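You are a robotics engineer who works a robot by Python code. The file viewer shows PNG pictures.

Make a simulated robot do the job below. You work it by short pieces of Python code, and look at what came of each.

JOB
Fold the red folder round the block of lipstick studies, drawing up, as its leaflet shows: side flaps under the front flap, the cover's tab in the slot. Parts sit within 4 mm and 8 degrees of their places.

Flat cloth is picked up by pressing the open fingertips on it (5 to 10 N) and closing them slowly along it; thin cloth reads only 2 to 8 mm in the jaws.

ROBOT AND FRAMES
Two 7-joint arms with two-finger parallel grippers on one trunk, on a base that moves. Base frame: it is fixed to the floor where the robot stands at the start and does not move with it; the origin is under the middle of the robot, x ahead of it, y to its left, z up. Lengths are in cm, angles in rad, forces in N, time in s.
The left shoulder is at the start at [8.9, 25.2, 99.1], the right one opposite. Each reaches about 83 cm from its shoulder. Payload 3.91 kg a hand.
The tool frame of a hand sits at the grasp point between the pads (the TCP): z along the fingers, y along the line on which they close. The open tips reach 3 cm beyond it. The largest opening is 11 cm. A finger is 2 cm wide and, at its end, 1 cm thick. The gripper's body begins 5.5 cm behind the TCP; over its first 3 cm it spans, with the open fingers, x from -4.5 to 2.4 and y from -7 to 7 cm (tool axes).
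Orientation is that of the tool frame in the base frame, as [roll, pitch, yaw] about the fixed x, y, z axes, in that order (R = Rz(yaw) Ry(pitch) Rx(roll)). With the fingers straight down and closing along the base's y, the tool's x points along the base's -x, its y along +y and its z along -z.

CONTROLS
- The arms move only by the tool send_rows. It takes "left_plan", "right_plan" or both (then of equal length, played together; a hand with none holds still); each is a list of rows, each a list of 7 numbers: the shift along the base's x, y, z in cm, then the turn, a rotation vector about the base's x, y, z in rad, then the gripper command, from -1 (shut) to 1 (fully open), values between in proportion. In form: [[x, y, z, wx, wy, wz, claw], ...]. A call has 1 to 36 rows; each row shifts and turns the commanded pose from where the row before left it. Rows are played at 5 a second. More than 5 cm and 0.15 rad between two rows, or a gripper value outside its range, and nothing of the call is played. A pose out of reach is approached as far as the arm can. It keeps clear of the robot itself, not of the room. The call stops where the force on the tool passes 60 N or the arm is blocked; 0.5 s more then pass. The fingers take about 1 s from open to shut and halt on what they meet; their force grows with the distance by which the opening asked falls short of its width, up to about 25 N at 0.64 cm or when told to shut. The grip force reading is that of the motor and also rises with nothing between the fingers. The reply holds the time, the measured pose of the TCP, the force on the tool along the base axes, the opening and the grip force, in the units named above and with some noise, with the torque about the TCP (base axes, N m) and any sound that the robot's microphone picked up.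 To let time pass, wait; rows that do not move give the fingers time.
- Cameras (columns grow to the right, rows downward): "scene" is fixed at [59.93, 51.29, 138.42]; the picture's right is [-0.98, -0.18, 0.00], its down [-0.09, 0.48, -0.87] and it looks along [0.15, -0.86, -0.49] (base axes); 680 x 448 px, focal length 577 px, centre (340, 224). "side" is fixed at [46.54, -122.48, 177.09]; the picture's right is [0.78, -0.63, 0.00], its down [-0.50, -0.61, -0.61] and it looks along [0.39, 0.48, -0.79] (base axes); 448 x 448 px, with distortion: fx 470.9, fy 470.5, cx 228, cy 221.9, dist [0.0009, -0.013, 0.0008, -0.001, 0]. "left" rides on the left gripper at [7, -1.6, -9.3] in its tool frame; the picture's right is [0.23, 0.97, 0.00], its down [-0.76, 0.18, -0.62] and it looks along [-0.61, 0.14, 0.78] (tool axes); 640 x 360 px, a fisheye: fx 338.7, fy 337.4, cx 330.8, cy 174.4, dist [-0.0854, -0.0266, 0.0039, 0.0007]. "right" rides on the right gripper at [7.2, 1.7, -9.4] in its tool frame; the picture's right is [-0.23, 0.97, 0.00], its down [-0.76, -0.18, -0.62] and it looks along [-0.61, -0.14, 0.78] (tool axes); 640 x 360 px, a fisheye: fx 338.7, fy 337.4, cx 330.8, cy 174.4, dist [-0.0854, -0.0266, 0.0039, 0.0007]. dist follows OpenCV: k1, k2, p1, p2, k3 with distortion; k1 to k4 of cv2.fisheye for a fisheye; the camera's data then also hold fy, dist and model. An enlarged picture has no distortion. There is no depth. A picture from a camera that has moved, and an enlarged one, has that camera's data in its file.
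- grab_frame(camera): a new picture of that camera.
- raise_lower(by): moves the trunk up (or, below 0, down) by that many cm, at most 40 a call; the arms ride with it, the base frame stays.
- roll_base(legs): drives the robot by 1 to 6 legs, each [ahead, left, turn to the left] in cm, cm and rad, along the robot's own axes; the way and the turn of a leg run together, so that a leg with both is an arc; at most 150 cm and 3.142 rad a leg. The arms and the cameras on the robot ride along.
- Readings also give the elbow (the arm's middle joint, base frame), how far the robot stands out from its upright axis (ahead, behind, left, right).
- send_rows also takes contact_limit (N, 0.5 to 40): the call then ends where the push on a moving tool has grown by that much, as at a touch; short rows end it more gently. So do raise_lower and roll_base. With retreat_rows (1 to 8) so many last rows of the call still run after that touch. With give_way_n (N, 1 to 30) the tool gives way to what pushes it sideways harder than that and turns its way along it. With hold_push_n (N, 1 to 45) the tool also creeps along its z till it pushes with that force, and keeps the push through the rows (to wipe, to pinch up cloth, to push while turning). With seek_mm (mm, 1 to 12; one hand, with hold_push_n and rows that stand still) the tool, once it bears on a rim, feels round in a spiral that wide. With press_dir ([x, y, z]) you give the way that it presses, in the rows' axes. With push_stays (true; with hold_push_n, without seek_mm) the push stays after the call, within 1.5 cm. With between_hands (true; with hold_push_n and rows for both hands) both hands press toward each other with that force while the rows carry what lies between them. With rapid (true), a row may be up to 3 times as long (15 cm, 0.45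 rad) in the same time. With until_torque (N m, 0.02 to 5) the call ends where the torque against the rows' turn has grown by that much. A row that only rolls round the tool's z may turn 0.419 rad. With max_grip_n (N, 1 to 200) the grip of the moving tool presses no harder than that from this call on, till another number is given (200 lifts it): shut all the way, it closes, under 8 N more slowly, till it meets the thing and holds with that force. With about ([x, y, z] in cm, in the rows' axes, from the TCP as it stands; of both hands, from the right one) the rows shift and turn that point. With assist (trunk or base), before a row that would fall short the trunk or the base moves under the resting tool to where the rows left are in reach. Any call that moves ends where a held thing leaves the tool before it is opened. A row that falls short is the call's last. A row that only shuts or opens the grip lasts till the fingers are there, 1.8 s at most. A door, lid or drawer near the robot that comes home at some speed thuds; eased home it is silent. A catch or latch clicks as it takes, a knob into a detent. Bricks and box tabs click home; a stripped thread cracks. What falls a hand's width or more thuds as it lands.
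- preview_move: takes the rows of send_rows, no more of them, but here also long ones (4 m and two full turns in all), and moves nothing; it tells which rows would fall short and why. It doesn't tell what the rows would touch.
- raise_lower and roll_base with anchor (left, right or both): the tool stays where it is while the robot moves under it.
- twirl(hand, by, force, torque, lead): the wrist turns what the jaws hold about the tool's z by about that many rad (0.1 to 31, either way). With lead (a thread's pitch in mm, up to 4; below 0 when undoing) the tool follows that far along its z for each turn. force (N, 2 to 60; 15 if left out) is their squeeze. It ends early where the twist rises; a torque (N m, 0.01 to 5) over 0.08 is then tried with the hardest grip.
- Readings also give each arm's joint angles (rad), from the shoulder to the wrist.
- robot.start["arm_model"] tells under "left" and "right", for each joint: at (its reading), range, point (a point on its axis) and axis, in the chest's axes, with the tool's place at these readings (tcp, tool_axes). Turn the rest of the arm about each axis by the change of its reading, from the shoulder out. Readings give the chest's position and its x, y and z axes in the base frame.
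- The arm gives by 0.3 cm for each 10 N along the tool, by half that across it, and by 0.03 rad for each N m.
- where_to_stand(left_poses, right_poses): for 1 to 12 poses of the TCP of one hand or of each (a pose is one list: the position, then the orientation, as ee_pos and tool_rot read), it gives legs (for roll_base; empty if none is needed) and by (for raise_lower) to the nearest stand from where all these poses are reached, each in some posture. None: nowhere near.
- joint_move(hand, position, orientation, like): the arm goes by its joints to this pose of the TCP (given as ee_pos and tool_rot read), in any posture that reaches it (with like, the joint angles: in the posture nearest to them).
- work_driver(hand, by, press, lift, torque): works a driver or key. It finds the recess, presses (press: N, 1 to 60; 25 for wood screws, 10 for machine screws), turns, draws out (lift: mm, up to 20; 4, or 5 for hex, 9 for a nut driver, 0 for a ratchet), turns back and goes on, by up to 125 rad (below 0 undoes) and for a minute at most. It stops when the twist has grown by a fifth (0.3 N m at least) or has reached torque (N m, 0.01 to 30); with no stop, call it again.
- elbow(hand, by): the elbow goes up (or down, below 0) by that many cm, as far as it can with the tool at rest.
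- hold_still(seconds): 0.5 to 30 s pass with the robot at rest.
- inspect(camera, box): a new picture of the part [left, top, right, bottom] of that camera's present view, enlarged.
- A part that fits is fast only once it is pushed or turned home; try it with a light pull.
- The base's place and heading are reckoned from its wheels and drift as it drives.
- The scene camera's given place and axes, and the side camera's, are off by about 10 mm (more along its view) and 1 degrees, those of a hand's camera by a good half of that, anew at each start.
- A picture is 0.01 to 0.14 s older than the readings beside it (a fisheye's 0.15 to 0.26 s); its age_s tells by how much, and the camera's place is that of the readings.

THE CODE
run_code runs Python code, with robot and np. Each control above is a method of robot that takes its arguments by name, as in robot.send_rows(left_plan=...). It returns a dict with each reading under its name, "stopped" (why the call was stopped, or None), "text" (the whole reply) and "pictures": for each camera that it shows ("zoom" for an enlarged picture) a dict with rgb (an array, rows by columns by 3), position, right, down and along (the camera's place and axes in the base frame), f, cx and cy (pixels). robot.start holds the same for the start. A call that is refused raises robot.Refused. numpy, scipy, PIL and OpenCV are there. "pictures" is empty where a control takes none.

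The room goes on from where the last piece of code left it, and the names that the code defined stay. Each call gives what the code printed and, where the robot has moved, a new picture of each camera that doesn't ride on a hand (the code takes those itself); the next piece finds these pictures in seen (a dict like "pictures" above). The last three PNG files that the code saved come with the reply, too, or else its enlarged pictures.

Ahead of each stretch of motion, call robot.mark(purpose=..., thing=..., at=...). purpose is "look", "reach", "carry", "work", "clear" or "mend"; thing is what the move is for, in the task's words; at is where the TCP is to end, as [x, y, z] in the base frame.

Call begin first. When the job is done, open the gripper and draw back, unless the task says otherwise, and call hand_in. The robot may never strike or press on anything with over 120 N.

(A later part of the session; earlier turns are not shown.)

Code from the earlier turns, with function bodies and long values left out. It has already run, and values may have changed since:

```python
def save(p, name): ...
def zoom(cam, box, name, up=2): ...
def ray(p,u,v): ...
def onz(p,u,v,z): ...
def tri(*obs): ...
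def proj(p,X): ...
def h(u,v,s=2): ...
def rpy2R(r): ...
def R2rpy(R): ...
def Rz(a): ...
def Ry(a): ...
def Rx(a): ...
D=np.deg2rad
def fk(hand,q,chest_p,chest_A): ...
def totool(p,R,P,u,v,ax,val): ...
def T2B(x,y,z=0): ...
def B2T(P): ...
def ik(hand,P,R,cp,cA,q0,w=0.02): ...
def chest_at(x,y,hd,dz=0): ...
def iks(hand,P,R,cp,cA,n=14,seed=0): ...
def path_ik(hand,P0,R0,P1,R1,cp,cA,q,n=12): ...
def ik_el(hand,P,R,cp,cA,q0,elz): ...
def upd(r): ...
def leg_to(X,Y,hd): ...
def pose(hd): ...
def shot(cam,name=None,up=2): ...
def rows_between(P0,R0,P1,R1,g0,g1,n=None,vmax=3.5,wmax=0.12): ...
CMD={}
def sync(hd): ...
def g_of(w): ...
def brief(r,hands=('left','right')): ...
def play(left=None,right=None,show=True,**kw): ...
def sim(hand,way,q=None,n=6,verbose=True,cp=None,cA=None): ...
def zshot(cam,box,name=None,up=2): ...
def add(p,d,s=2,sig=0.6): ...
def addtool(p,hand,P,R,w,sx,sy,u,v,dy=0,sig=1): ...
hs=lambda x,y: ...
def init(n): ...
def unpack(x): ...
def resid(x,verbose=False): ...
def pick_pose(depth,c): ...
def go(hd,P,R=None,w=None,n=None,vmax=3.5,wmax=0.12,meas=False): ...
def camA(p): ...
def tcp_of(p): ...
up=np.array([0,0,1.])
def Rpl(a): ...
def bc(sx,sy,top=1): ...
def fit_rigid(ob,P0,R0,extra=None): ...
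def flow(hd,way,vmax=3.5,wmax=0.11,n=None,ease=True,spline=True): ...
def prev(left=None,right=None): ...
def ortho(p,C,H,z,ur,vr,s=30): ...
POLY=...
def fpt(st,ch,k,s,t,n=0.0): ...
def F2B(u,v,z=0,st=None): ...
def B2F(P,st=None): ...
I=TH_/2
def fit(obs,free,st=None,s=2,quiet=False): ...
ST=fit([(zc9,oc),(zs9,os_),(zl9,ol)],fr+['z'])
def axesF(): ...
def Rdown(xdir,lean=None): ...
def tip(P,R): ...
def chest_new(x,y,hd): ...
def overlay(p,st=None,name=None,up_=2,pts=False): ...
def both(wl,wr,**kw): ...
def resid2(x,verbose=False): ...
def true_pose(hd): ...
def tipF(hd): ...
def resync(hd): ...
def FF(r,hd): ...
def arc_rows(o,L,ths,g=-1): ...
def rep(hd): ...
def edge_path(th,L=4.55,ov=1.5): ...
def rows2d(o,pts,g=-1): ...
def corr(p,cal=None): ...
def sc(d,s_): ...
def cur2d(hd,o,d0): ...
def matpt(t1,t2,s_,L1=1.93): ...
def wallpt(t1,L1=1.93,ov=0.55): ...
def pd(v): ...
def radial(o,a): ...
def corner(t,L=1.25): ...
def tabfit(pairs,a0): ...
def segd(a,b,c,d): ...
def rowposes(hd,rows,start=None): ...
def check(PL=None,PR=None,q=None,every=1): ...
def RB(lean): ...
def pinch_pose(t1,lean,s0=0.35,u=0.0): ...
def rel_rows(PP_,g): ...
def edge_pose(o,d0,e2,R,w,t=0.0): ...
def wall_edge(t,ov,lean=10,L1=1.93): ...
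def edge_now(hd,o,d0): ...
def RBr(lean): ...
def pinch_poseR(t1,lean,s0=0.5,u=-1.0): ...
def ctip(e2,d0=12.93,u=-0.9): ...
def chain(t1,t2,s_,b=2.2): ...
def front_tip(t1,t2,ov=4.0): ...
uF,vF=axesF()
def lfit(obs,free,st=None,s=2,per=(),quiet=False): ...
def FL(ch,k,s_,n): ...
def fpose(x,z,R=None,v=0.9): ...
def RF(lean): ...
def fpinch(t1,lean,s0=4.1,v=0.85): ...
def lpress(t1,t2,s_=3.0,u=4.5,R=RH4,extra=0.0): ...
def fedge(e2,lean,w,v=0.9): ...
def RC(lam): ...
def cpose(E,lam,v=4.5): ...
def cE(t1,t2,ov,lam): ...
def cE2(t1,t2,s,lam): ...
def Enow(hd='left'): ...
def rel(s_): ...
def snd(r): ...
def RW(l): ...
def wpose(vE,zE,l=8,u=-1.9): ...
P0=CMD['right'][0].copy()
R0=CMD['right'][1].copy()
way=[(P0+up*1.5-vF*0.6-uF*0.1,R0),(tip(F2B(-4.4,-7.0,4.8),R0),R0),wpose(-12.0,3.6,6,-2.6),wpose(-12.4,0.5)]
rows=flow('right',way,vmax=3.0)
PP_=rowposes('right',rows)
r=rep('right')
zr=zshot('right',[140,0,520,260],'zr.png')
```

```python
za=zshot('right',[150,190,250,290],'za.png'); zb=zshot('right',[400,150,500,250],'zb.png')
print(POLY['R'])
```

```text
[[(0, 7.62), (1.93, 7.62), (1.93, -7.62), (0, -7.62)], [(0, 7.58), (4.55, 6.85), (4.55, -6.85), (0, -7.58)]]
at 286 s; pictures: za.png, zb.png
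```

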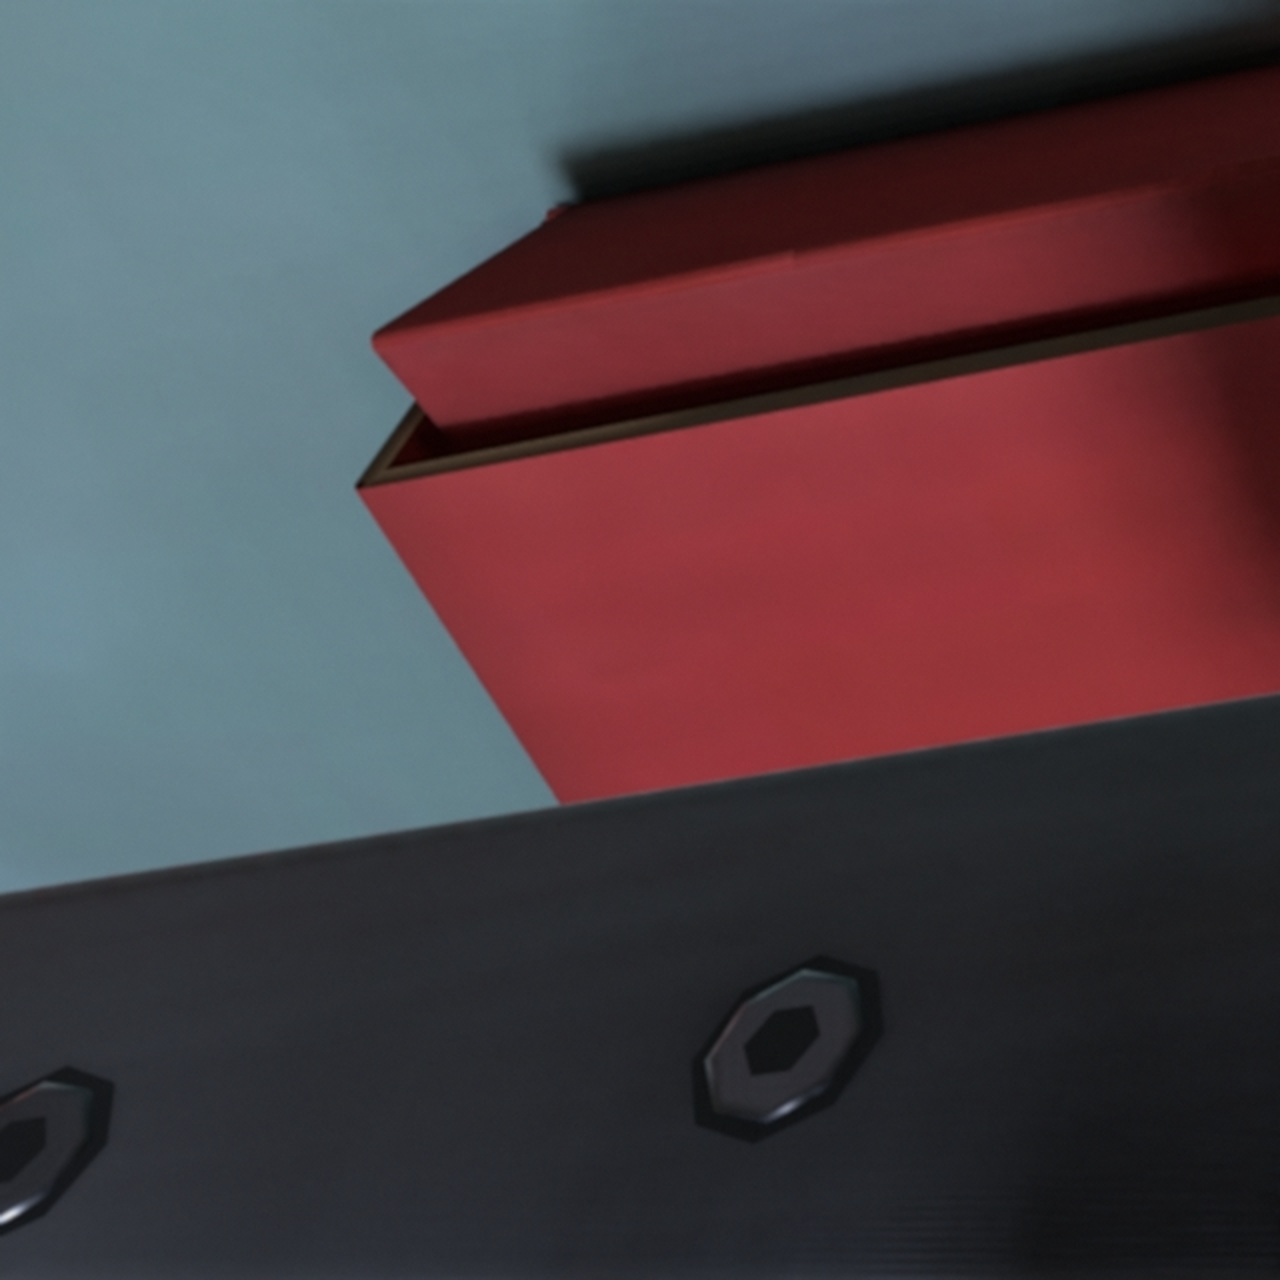

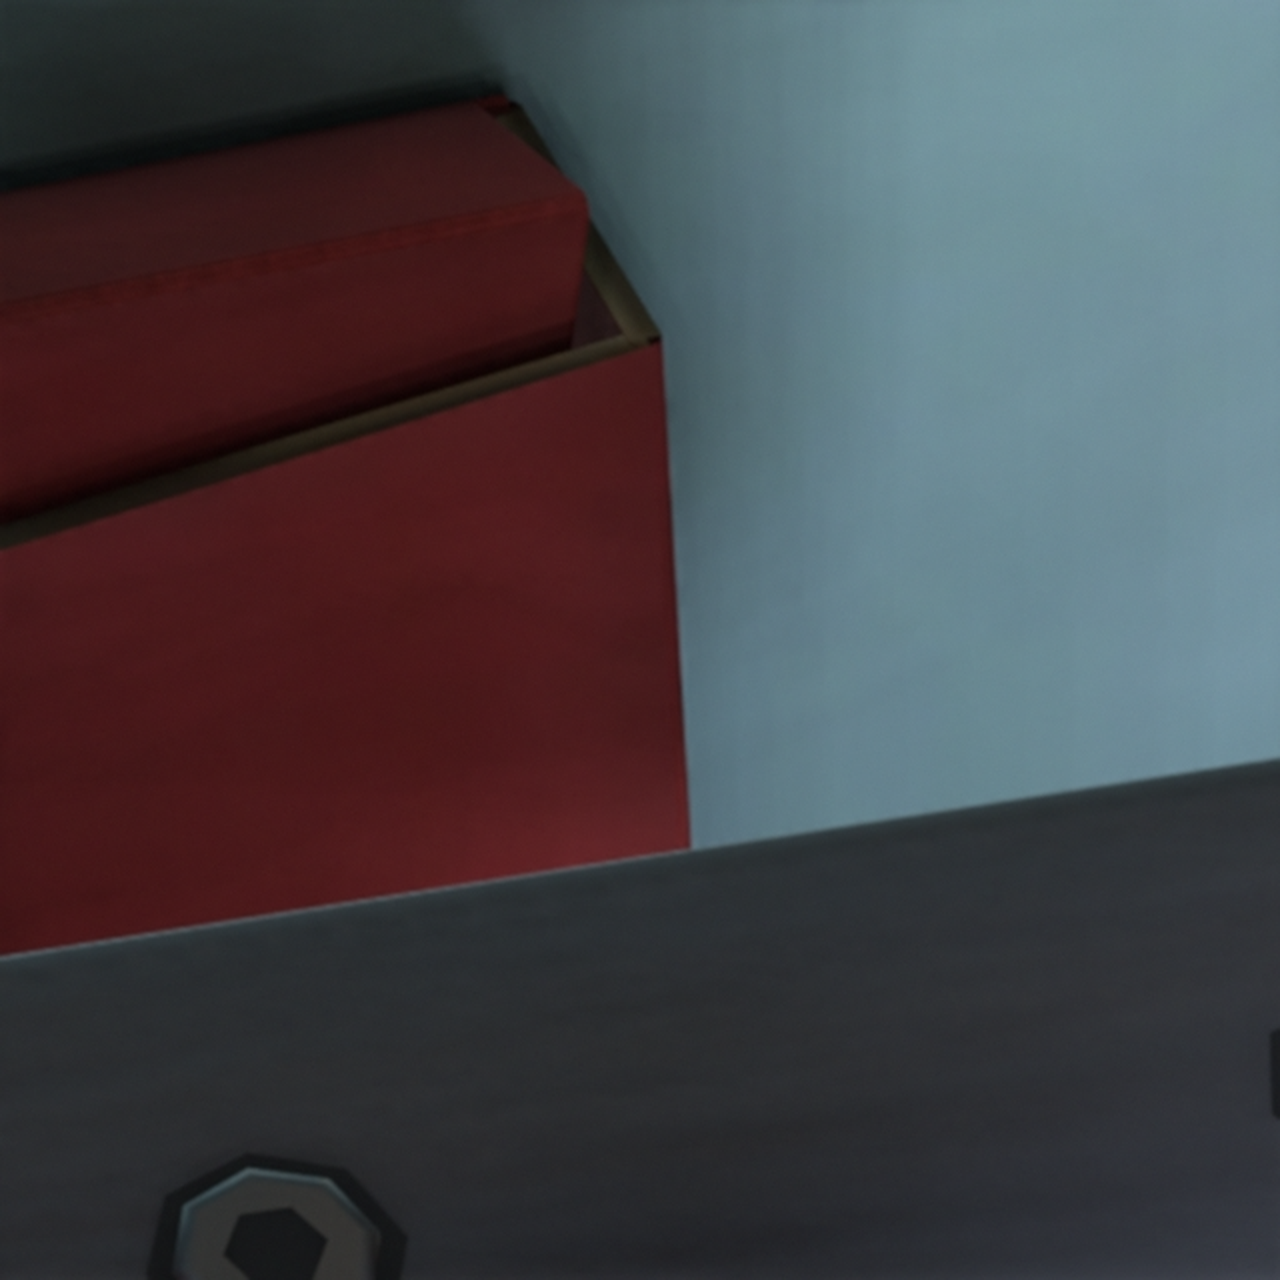

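```python
def ofit(za,zb,a,b,st=None,free=('R1','F1','C1','x','y','z','h')):
    oa=(za,{('R',1,0,7.62,-I):a[0],('R',1,1.93,7.62,-I):a[1],('C',1,2.6,-11,-I):a[2]},[])
    ob=(zb,{('R',1,0,-7.62,-I):b[0],('R',1,1.93,-7.62,-I):b[1],('F',1,2.3,-11,-I):b[2]},[])
    return lfit([oa,ob],list(free),st or ST)
s4=ofit(za,zb,[(567,210),(375,337),(357,488)],[(474,105),(583,193),(662,342)])
print(B2F([s4['x'],s4['y'],s4['z']]),B2F(fpt(s4,'R',1,0,-1.9,0)),B2F(fpt(s4,'R',1,1.93,-1.9,-I)))
s5=ofit(za,zb,[(567,210),(375,337),(357,488)],[(474,105),(583,193),(662,342)],free=('R1','F1','C1','x','y','h'))
print(B2F([s5['x'],s5['y'],s5['z']]),B2F(fpt(s5,'R',1,0,-1.9,0)),B2F(fpt(s5,'R',1,1.93,-1.9,-I)))
print(B2F(zr['P']+3*zr['R'][:,2]),B2F(tcp_of(za)[0]+3*tcp_of(za)[1][:,2]) if False else tipF('right'))
```

```text
rms 2.34 max 6.2 {'R1': '76.43±0.53', 'F1': '91.90±0.27', 'C1': '95.41±0.39', 'x': '74.97±0.01', 'y': '-28.30±0.02', 'z': '74.25±0.01', 'h': '24.31±0.06'}
[0.16 0.17 0.2 ] [ -1.55 -10.86   0.2 ] [ -1.54 -11.4    2.06]
rms 6.46 max 15.5 {'R1': '76.50±0.51', 'F1': '91.34±0.46', 'C1': '91.37±0.51', 'x': '74.94±0.02', 'y': '-28.21±0.01', 'h': '24.10±0.09'}
[0.17 0.27 0.  ] [ -1.59 -10.76   0.  ] [ -1.58 -11.3    1.85]
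[ -1.88 -13.36   0.7 ] [ -1.82 -13.37   0.87]
at 286 s; pictures: none, as the robot has not moved
```

```python
robot.mark(purpose='work',thing="folder's right side wall",at=pd(CMD['right'][0]+vF*1.45))
r=play(right=[list(vF*d)+[0,0,0,-1] for d in(0.35,0.35,0.25,0.2,0.2,0.1)]); snd(r)
r=rep('right')
za=zshot('right',[150,150,250,250],'za.png'); zb=zshot('right',[400,110,500,210],'zb.png')
```

```text
t 287.8 stopped=None
 right P[ 77.79 -40.09  77.75] T[13.18 43.77 77.75] rpy[3.139, -0.151, -1.162] F[1.5, -4.9, 0.7] tq[-0.1, -0.05, 0.02] w0.01 gf17.6
    q[ 1.88  0.61 -1.68  2.21  1.26 -1.64 -0.03] elbowT[ 12.87  15.86 100.02] 
right joints allow a turn about the tool's z of: [3.142, -2.967] chest [43.86, -37.09, 108.22]
sound: [] []
right F [-0.04 -4.88  1.5 ] tq [-0.1  -0.    0.05] tip [ -1.92 -12.2    0.75] rep [ -1.93 -12.21   0.74] | other F [-0.05  1.65 10.5 ]
at 288 s; pictures: scene, side, za.png, zb.png
```

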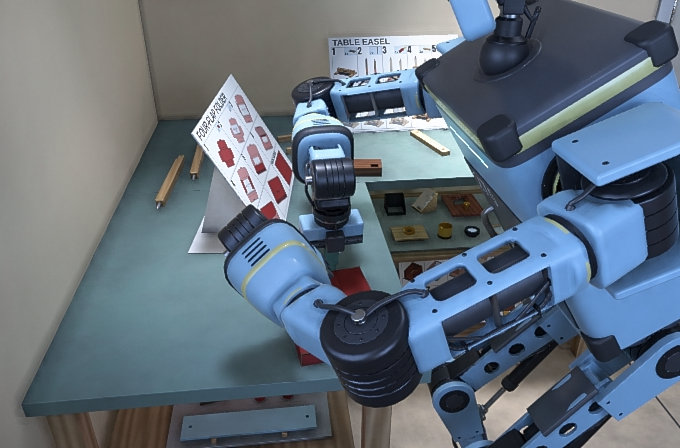

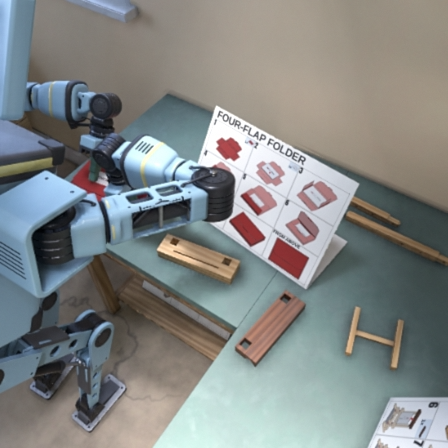

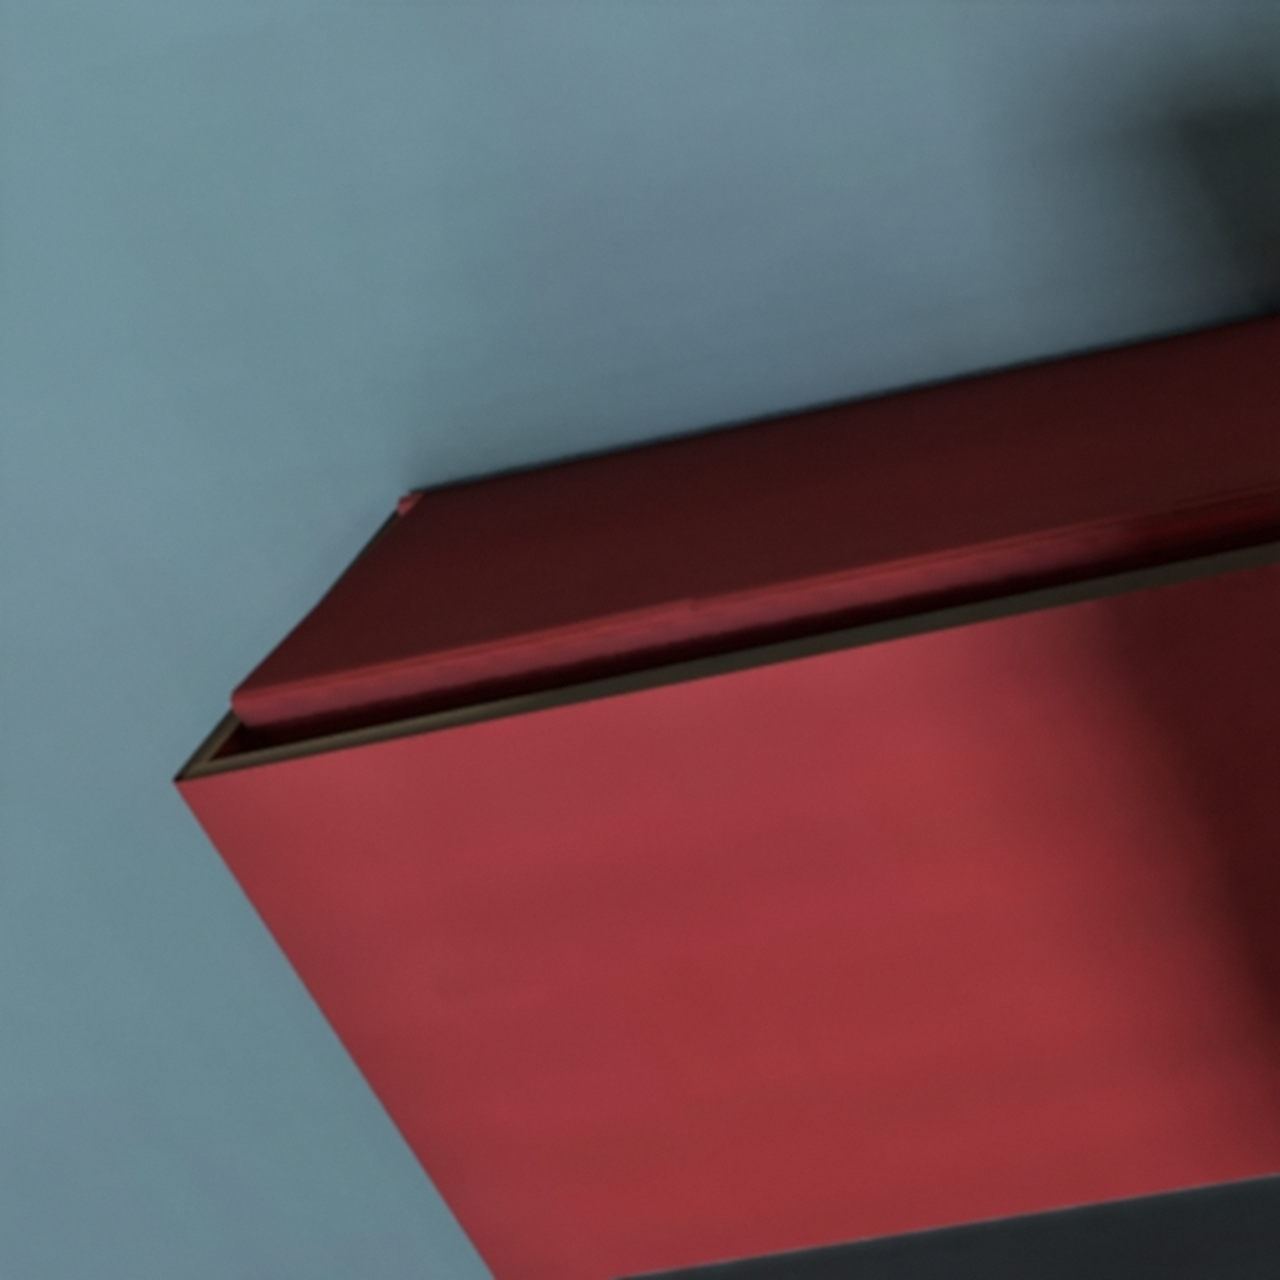

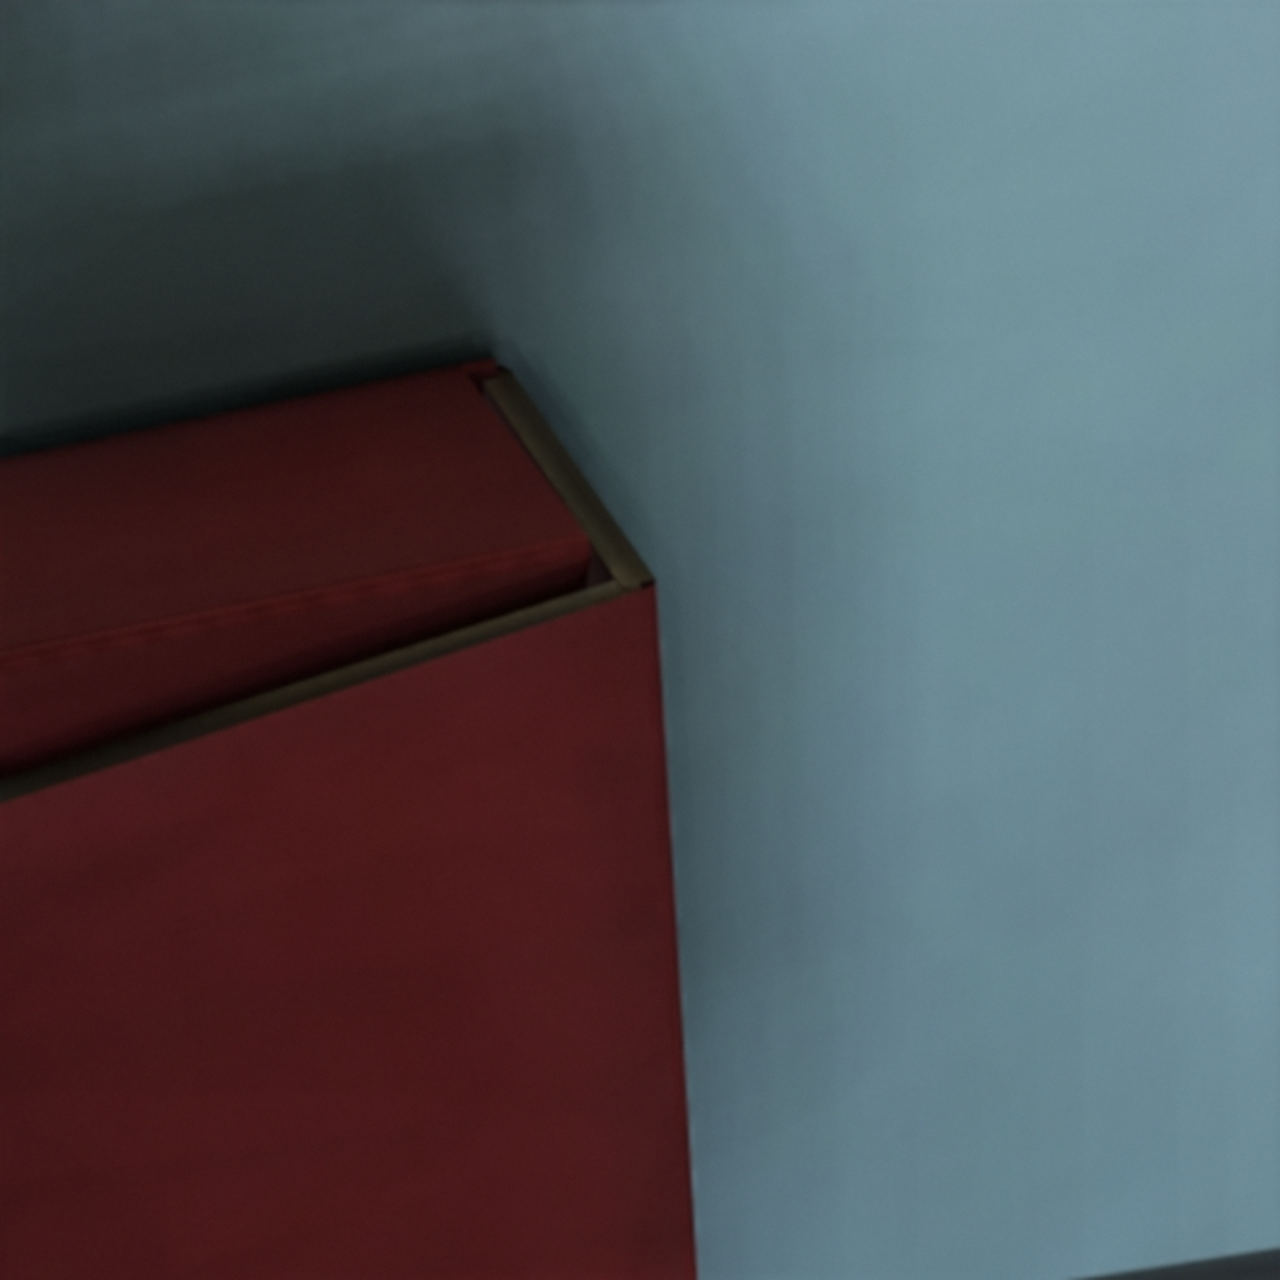

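```python
s4=ofit(za,zb,[(420,494),(234,692),(175,781)],[(465,371),(590,538),(655,586)])
print(B2F([s4['x'],s4['y'],s4['z']]),B2F(fpt(s4,'R',1,0,-1.9,0)),B2F(fpt(s4,'R',1,1.93,-1.9,-I)))
s5=ofit(za,zb,[(420,494),(234,692),(175,781)],[(465,371),(590,538),(655,586)],free=('R1','F1','C1','x','y','h'))
```

```text
rms 1.88 max 4.1 {'R1': '89.87±0.74', 'F1': '92.34±0.28', 'C1': '95.55±0.43', 'x': '74.91±0.01', 'y': '-28.30±0.02', 'z': '74.14±0.01', 'h': '24.16±0.05'}
[0.11 0.19 0.1 ] [ -1.64 -10.83   0.1 ] [ -1.64 -10.93   2.03]
rms 3.68 max 8.4 {'R1': '90.25±0.49', 'F1': '91.74±0.58', 'C1': '93.75±0.55', 'x': '74.90±0.02', 'y': '-28.27±0.01', 'h': '24.11±0.07'}
at 288 s; pictures: none, as the robot has not moved
```

```python
r=play(right=[list(vF*d)+[0,0,0,-1] for d in(0.12,0.12,0)]); snd(r)
print(FF(r,'right'))
za0=zshot('right',[150,150,250,250],'za0.png')
robot.mark(purpose='clear',thing="folder's right side wall",at=pd(CMD['right'][0]-vF*1.0+up*0.6))
r=play(right=[list(-vF*0.45)+[0,0,0,-1],list(-vF*0.4+up*0.2)+[0,0,0,-1],list(-vF*0.15+up*0.4)+[0,0,0,-1]]); snd(r)
r=rep('right')
za=zshot('right',[160,160,260,260],'za.png'); zb=zshot('right',[395,120,495,220],'zb.png')
```

```text
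t 289.0 stopped=None
 right P[ 77.61 -39.91  77.7 ] T[13.06 44.   77.7 ] rpy[3.139, -0.154, -1.16] F[1.8, -8.0, -1.4] tq[-0.15, -0.04, -0.01] w0.01 gf17.4
    q[ 1.88  0.6  -1.68  2.21  1.26 -1.65 -0.02] elbowT[12.94 16.12 99.94] 
right joints allow a turn about the tool's z of: [3.142, -2.967] chest [43.87, -37.08, 108.22]
sound: [] []
[-1.52 -8.06 -1.4 ]
t 289.9 stopped=None
 right P[ 78.06 -40.59  78.44] T[13.29 43.21 78.44] rpy[-3.141, -0.146, -1.158] F[-1.0, -0.3, 0.6] tq[0.01, 0.02, 0.04] w0.01 gf17.7
    q[ 1.89  0.63 -1.67  2.23  1.27 -1.64 -0.04] elbowT[12.44 15.23 99.98] 
right joints allow a turn about the tool's z of: [3.142, -2.967] chest [43.84, -37.03, 108.22]
sound: [] []
right F [-0.3 -0.2 -0.4] tq [-0.01  0.03 -0.01] tip [ -1.95 -12.83   1.33] rep [ -1.88 -12.78   1.4 ] | other F [0.35 2.57 9.8 ]
at 290 s; pictures: scene, side, za0.png, za.png, zb.png
```

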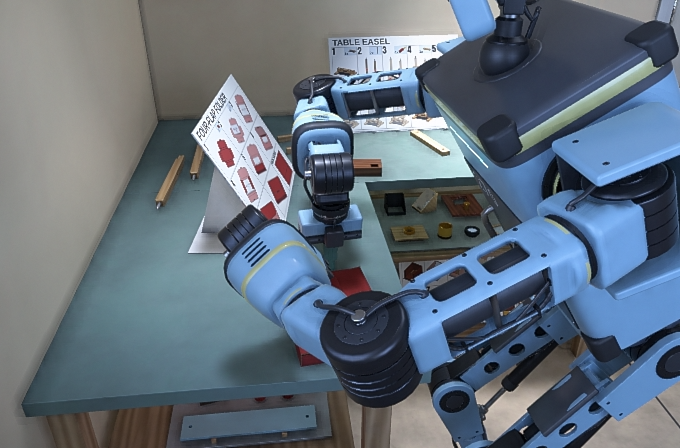

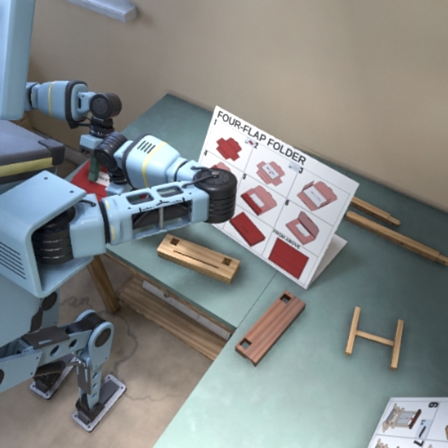

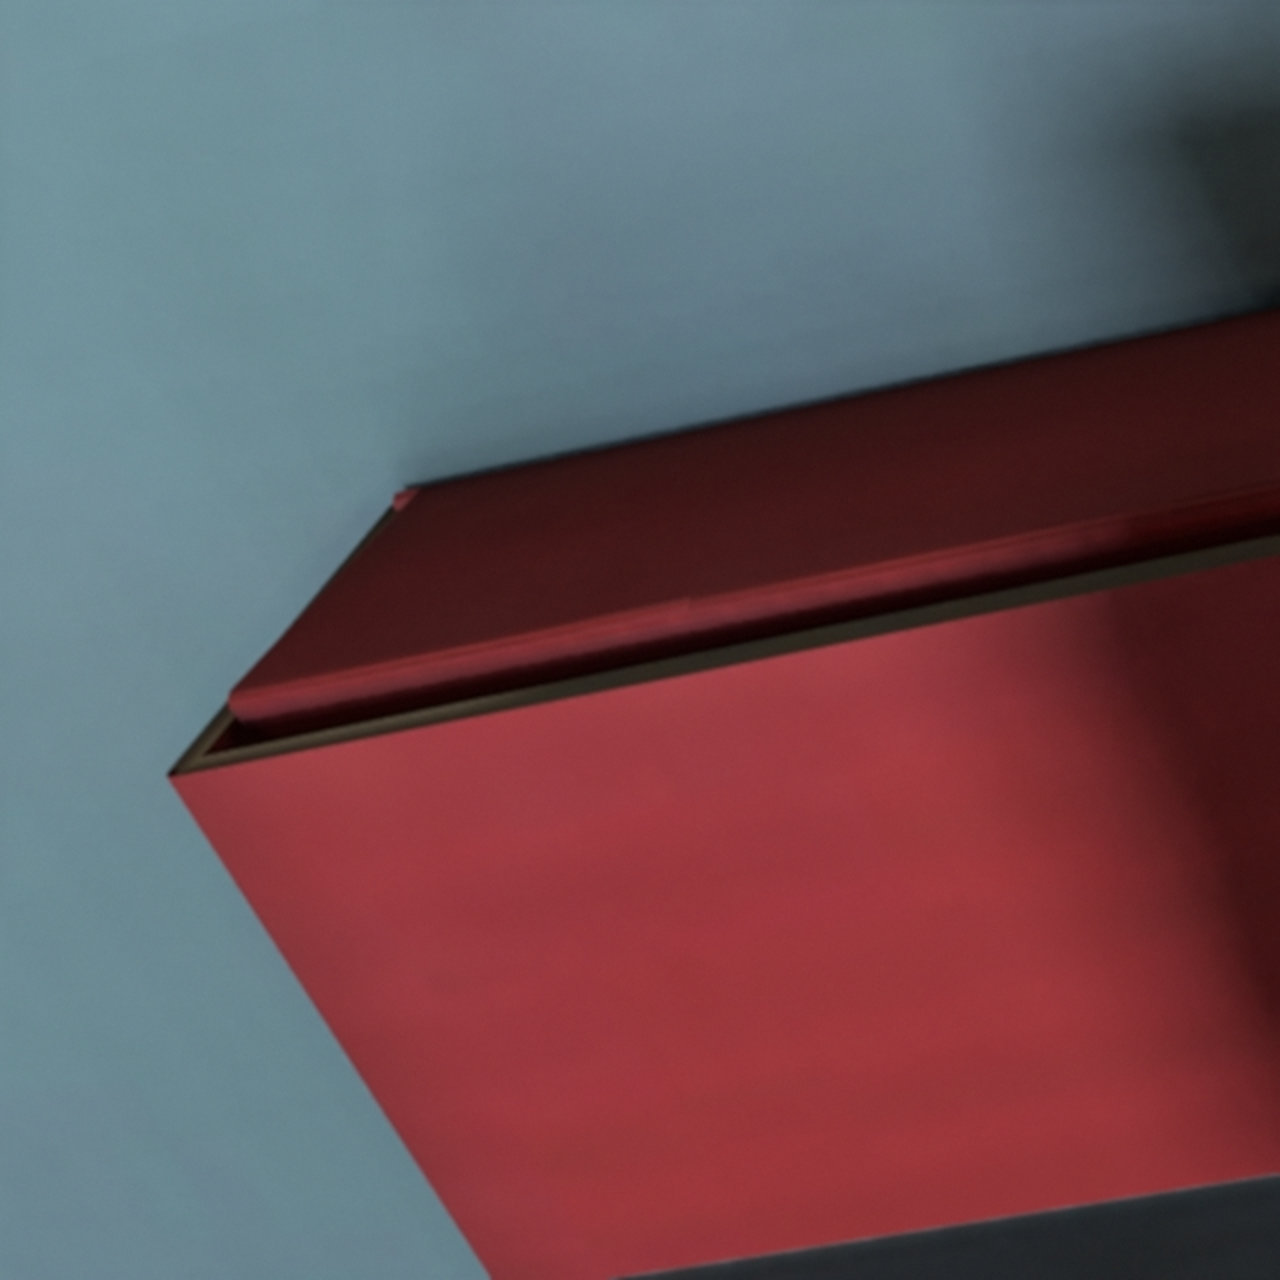

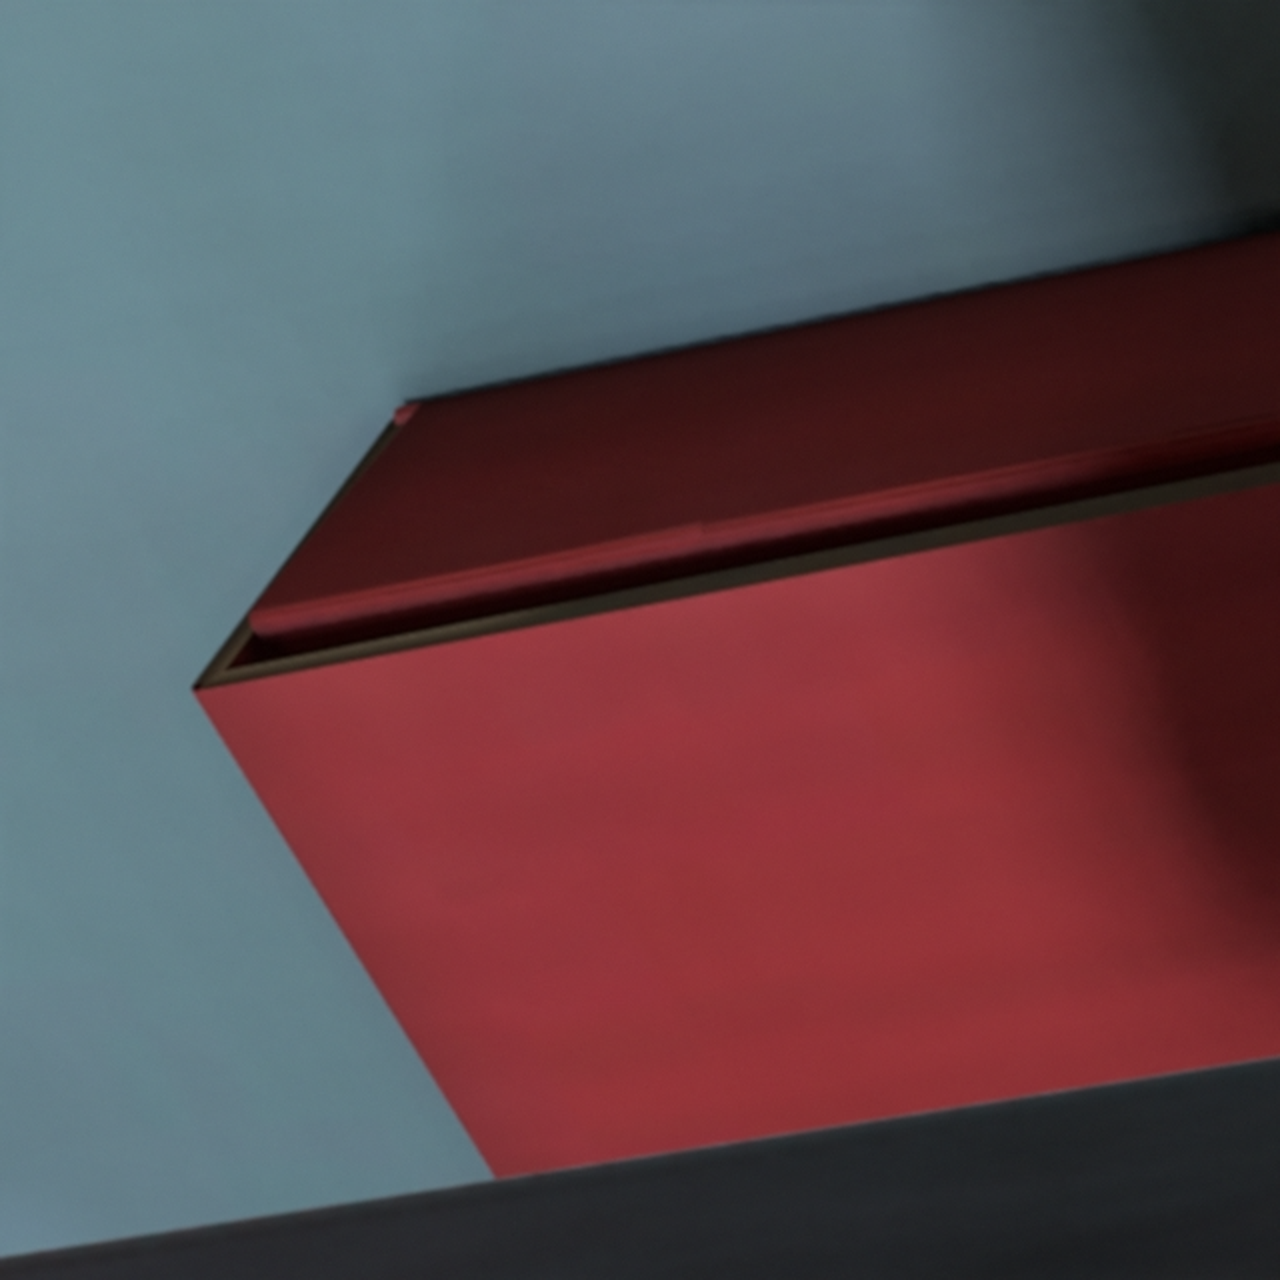

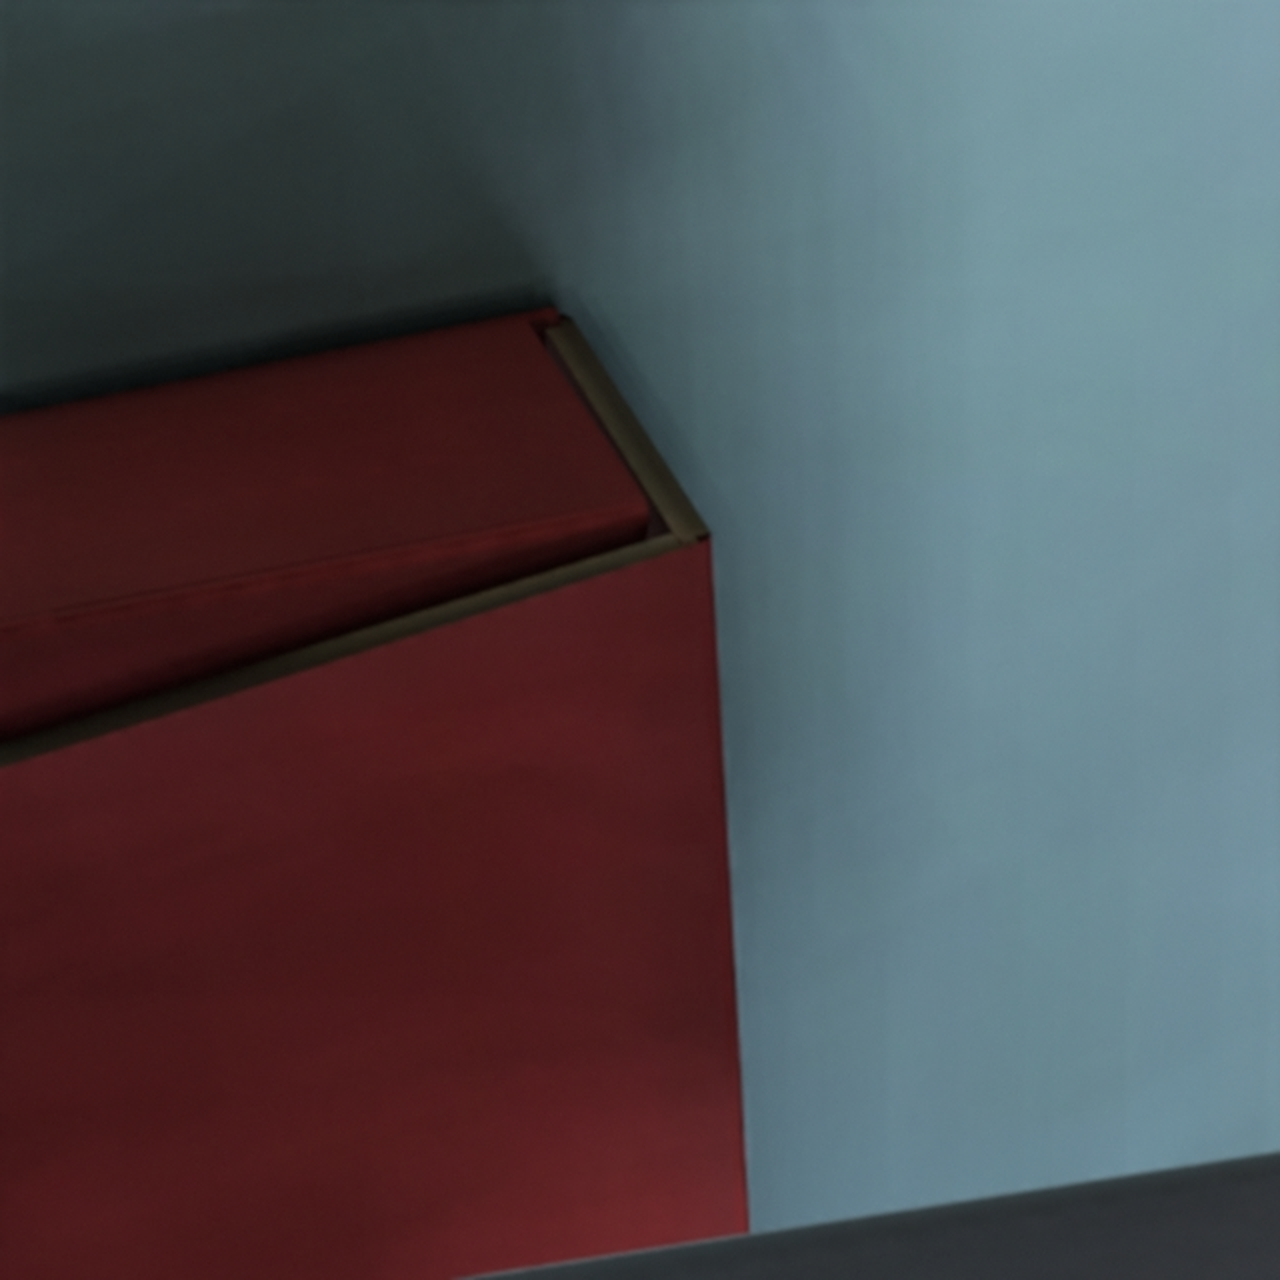

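```python
s4=ofit(za,zb,[(417,404),(254,607),(193,689)],[(527,319),(650,505),(711,541)])
resync('left'); CMD['left'][0]=CMD['left'][0]-up*0.3
robot.mark(purpose='clear',thing="folder's cover",at=pd(CMD['left'][0]+up*1.8))
r=play(left=[list(up*d)+[0,0,0,-1] for d in(0.25,0.35,0.5,0.7)]); snd(r)
r=upd(robot.hold_still(seconds=1.5)); snd(r); print(FF(r,'left'),Enow())
za=zshot('right',[160,160,260,260],'za.png'); zb=zshot('right',[395,120,495,220],'zb.png')
zl=zshot('left',[110,0,490,260],'zl.png')
```

```text
rms 1.57 max 3.0 {'R1': '91.46±0.67', 'F1': '92.28±0.32', 'C1': '95.02±0.44', 'x': '74.82±0.01', 'y': '-28.27±0.02', 'z': '74.03±0.02', 'h': '23.78±0.06'}
t 291.7 stopped=None
 left P[ 75.6  -23.15  80.84] T[16.04 60.61 80.84] rpy[-2.528, -0.003, 1.977] F[0.2, 0.6, -0.3] tq[0.0, 0.01, -0.01] w0.00 gf17.1
    q[ 1.78  0.29 -1.43  1.55  1.84 -1.74 -0.19] elbowT[13.17 89.5  96.44] 
left joints allow a turn about the tool's z of: [2.793, -3.665] chest [43.89, -37.04, 108.22]
sound: [] []
sound: [] []
[ 0.05 -0.13  0.2 ] (array([-7.56,  4.95]), np.float64(35.17620234418738), np.float64(4.666076504163557))
at 293 s; pictures: scene, side, za.png, zb.png, zl.png
```

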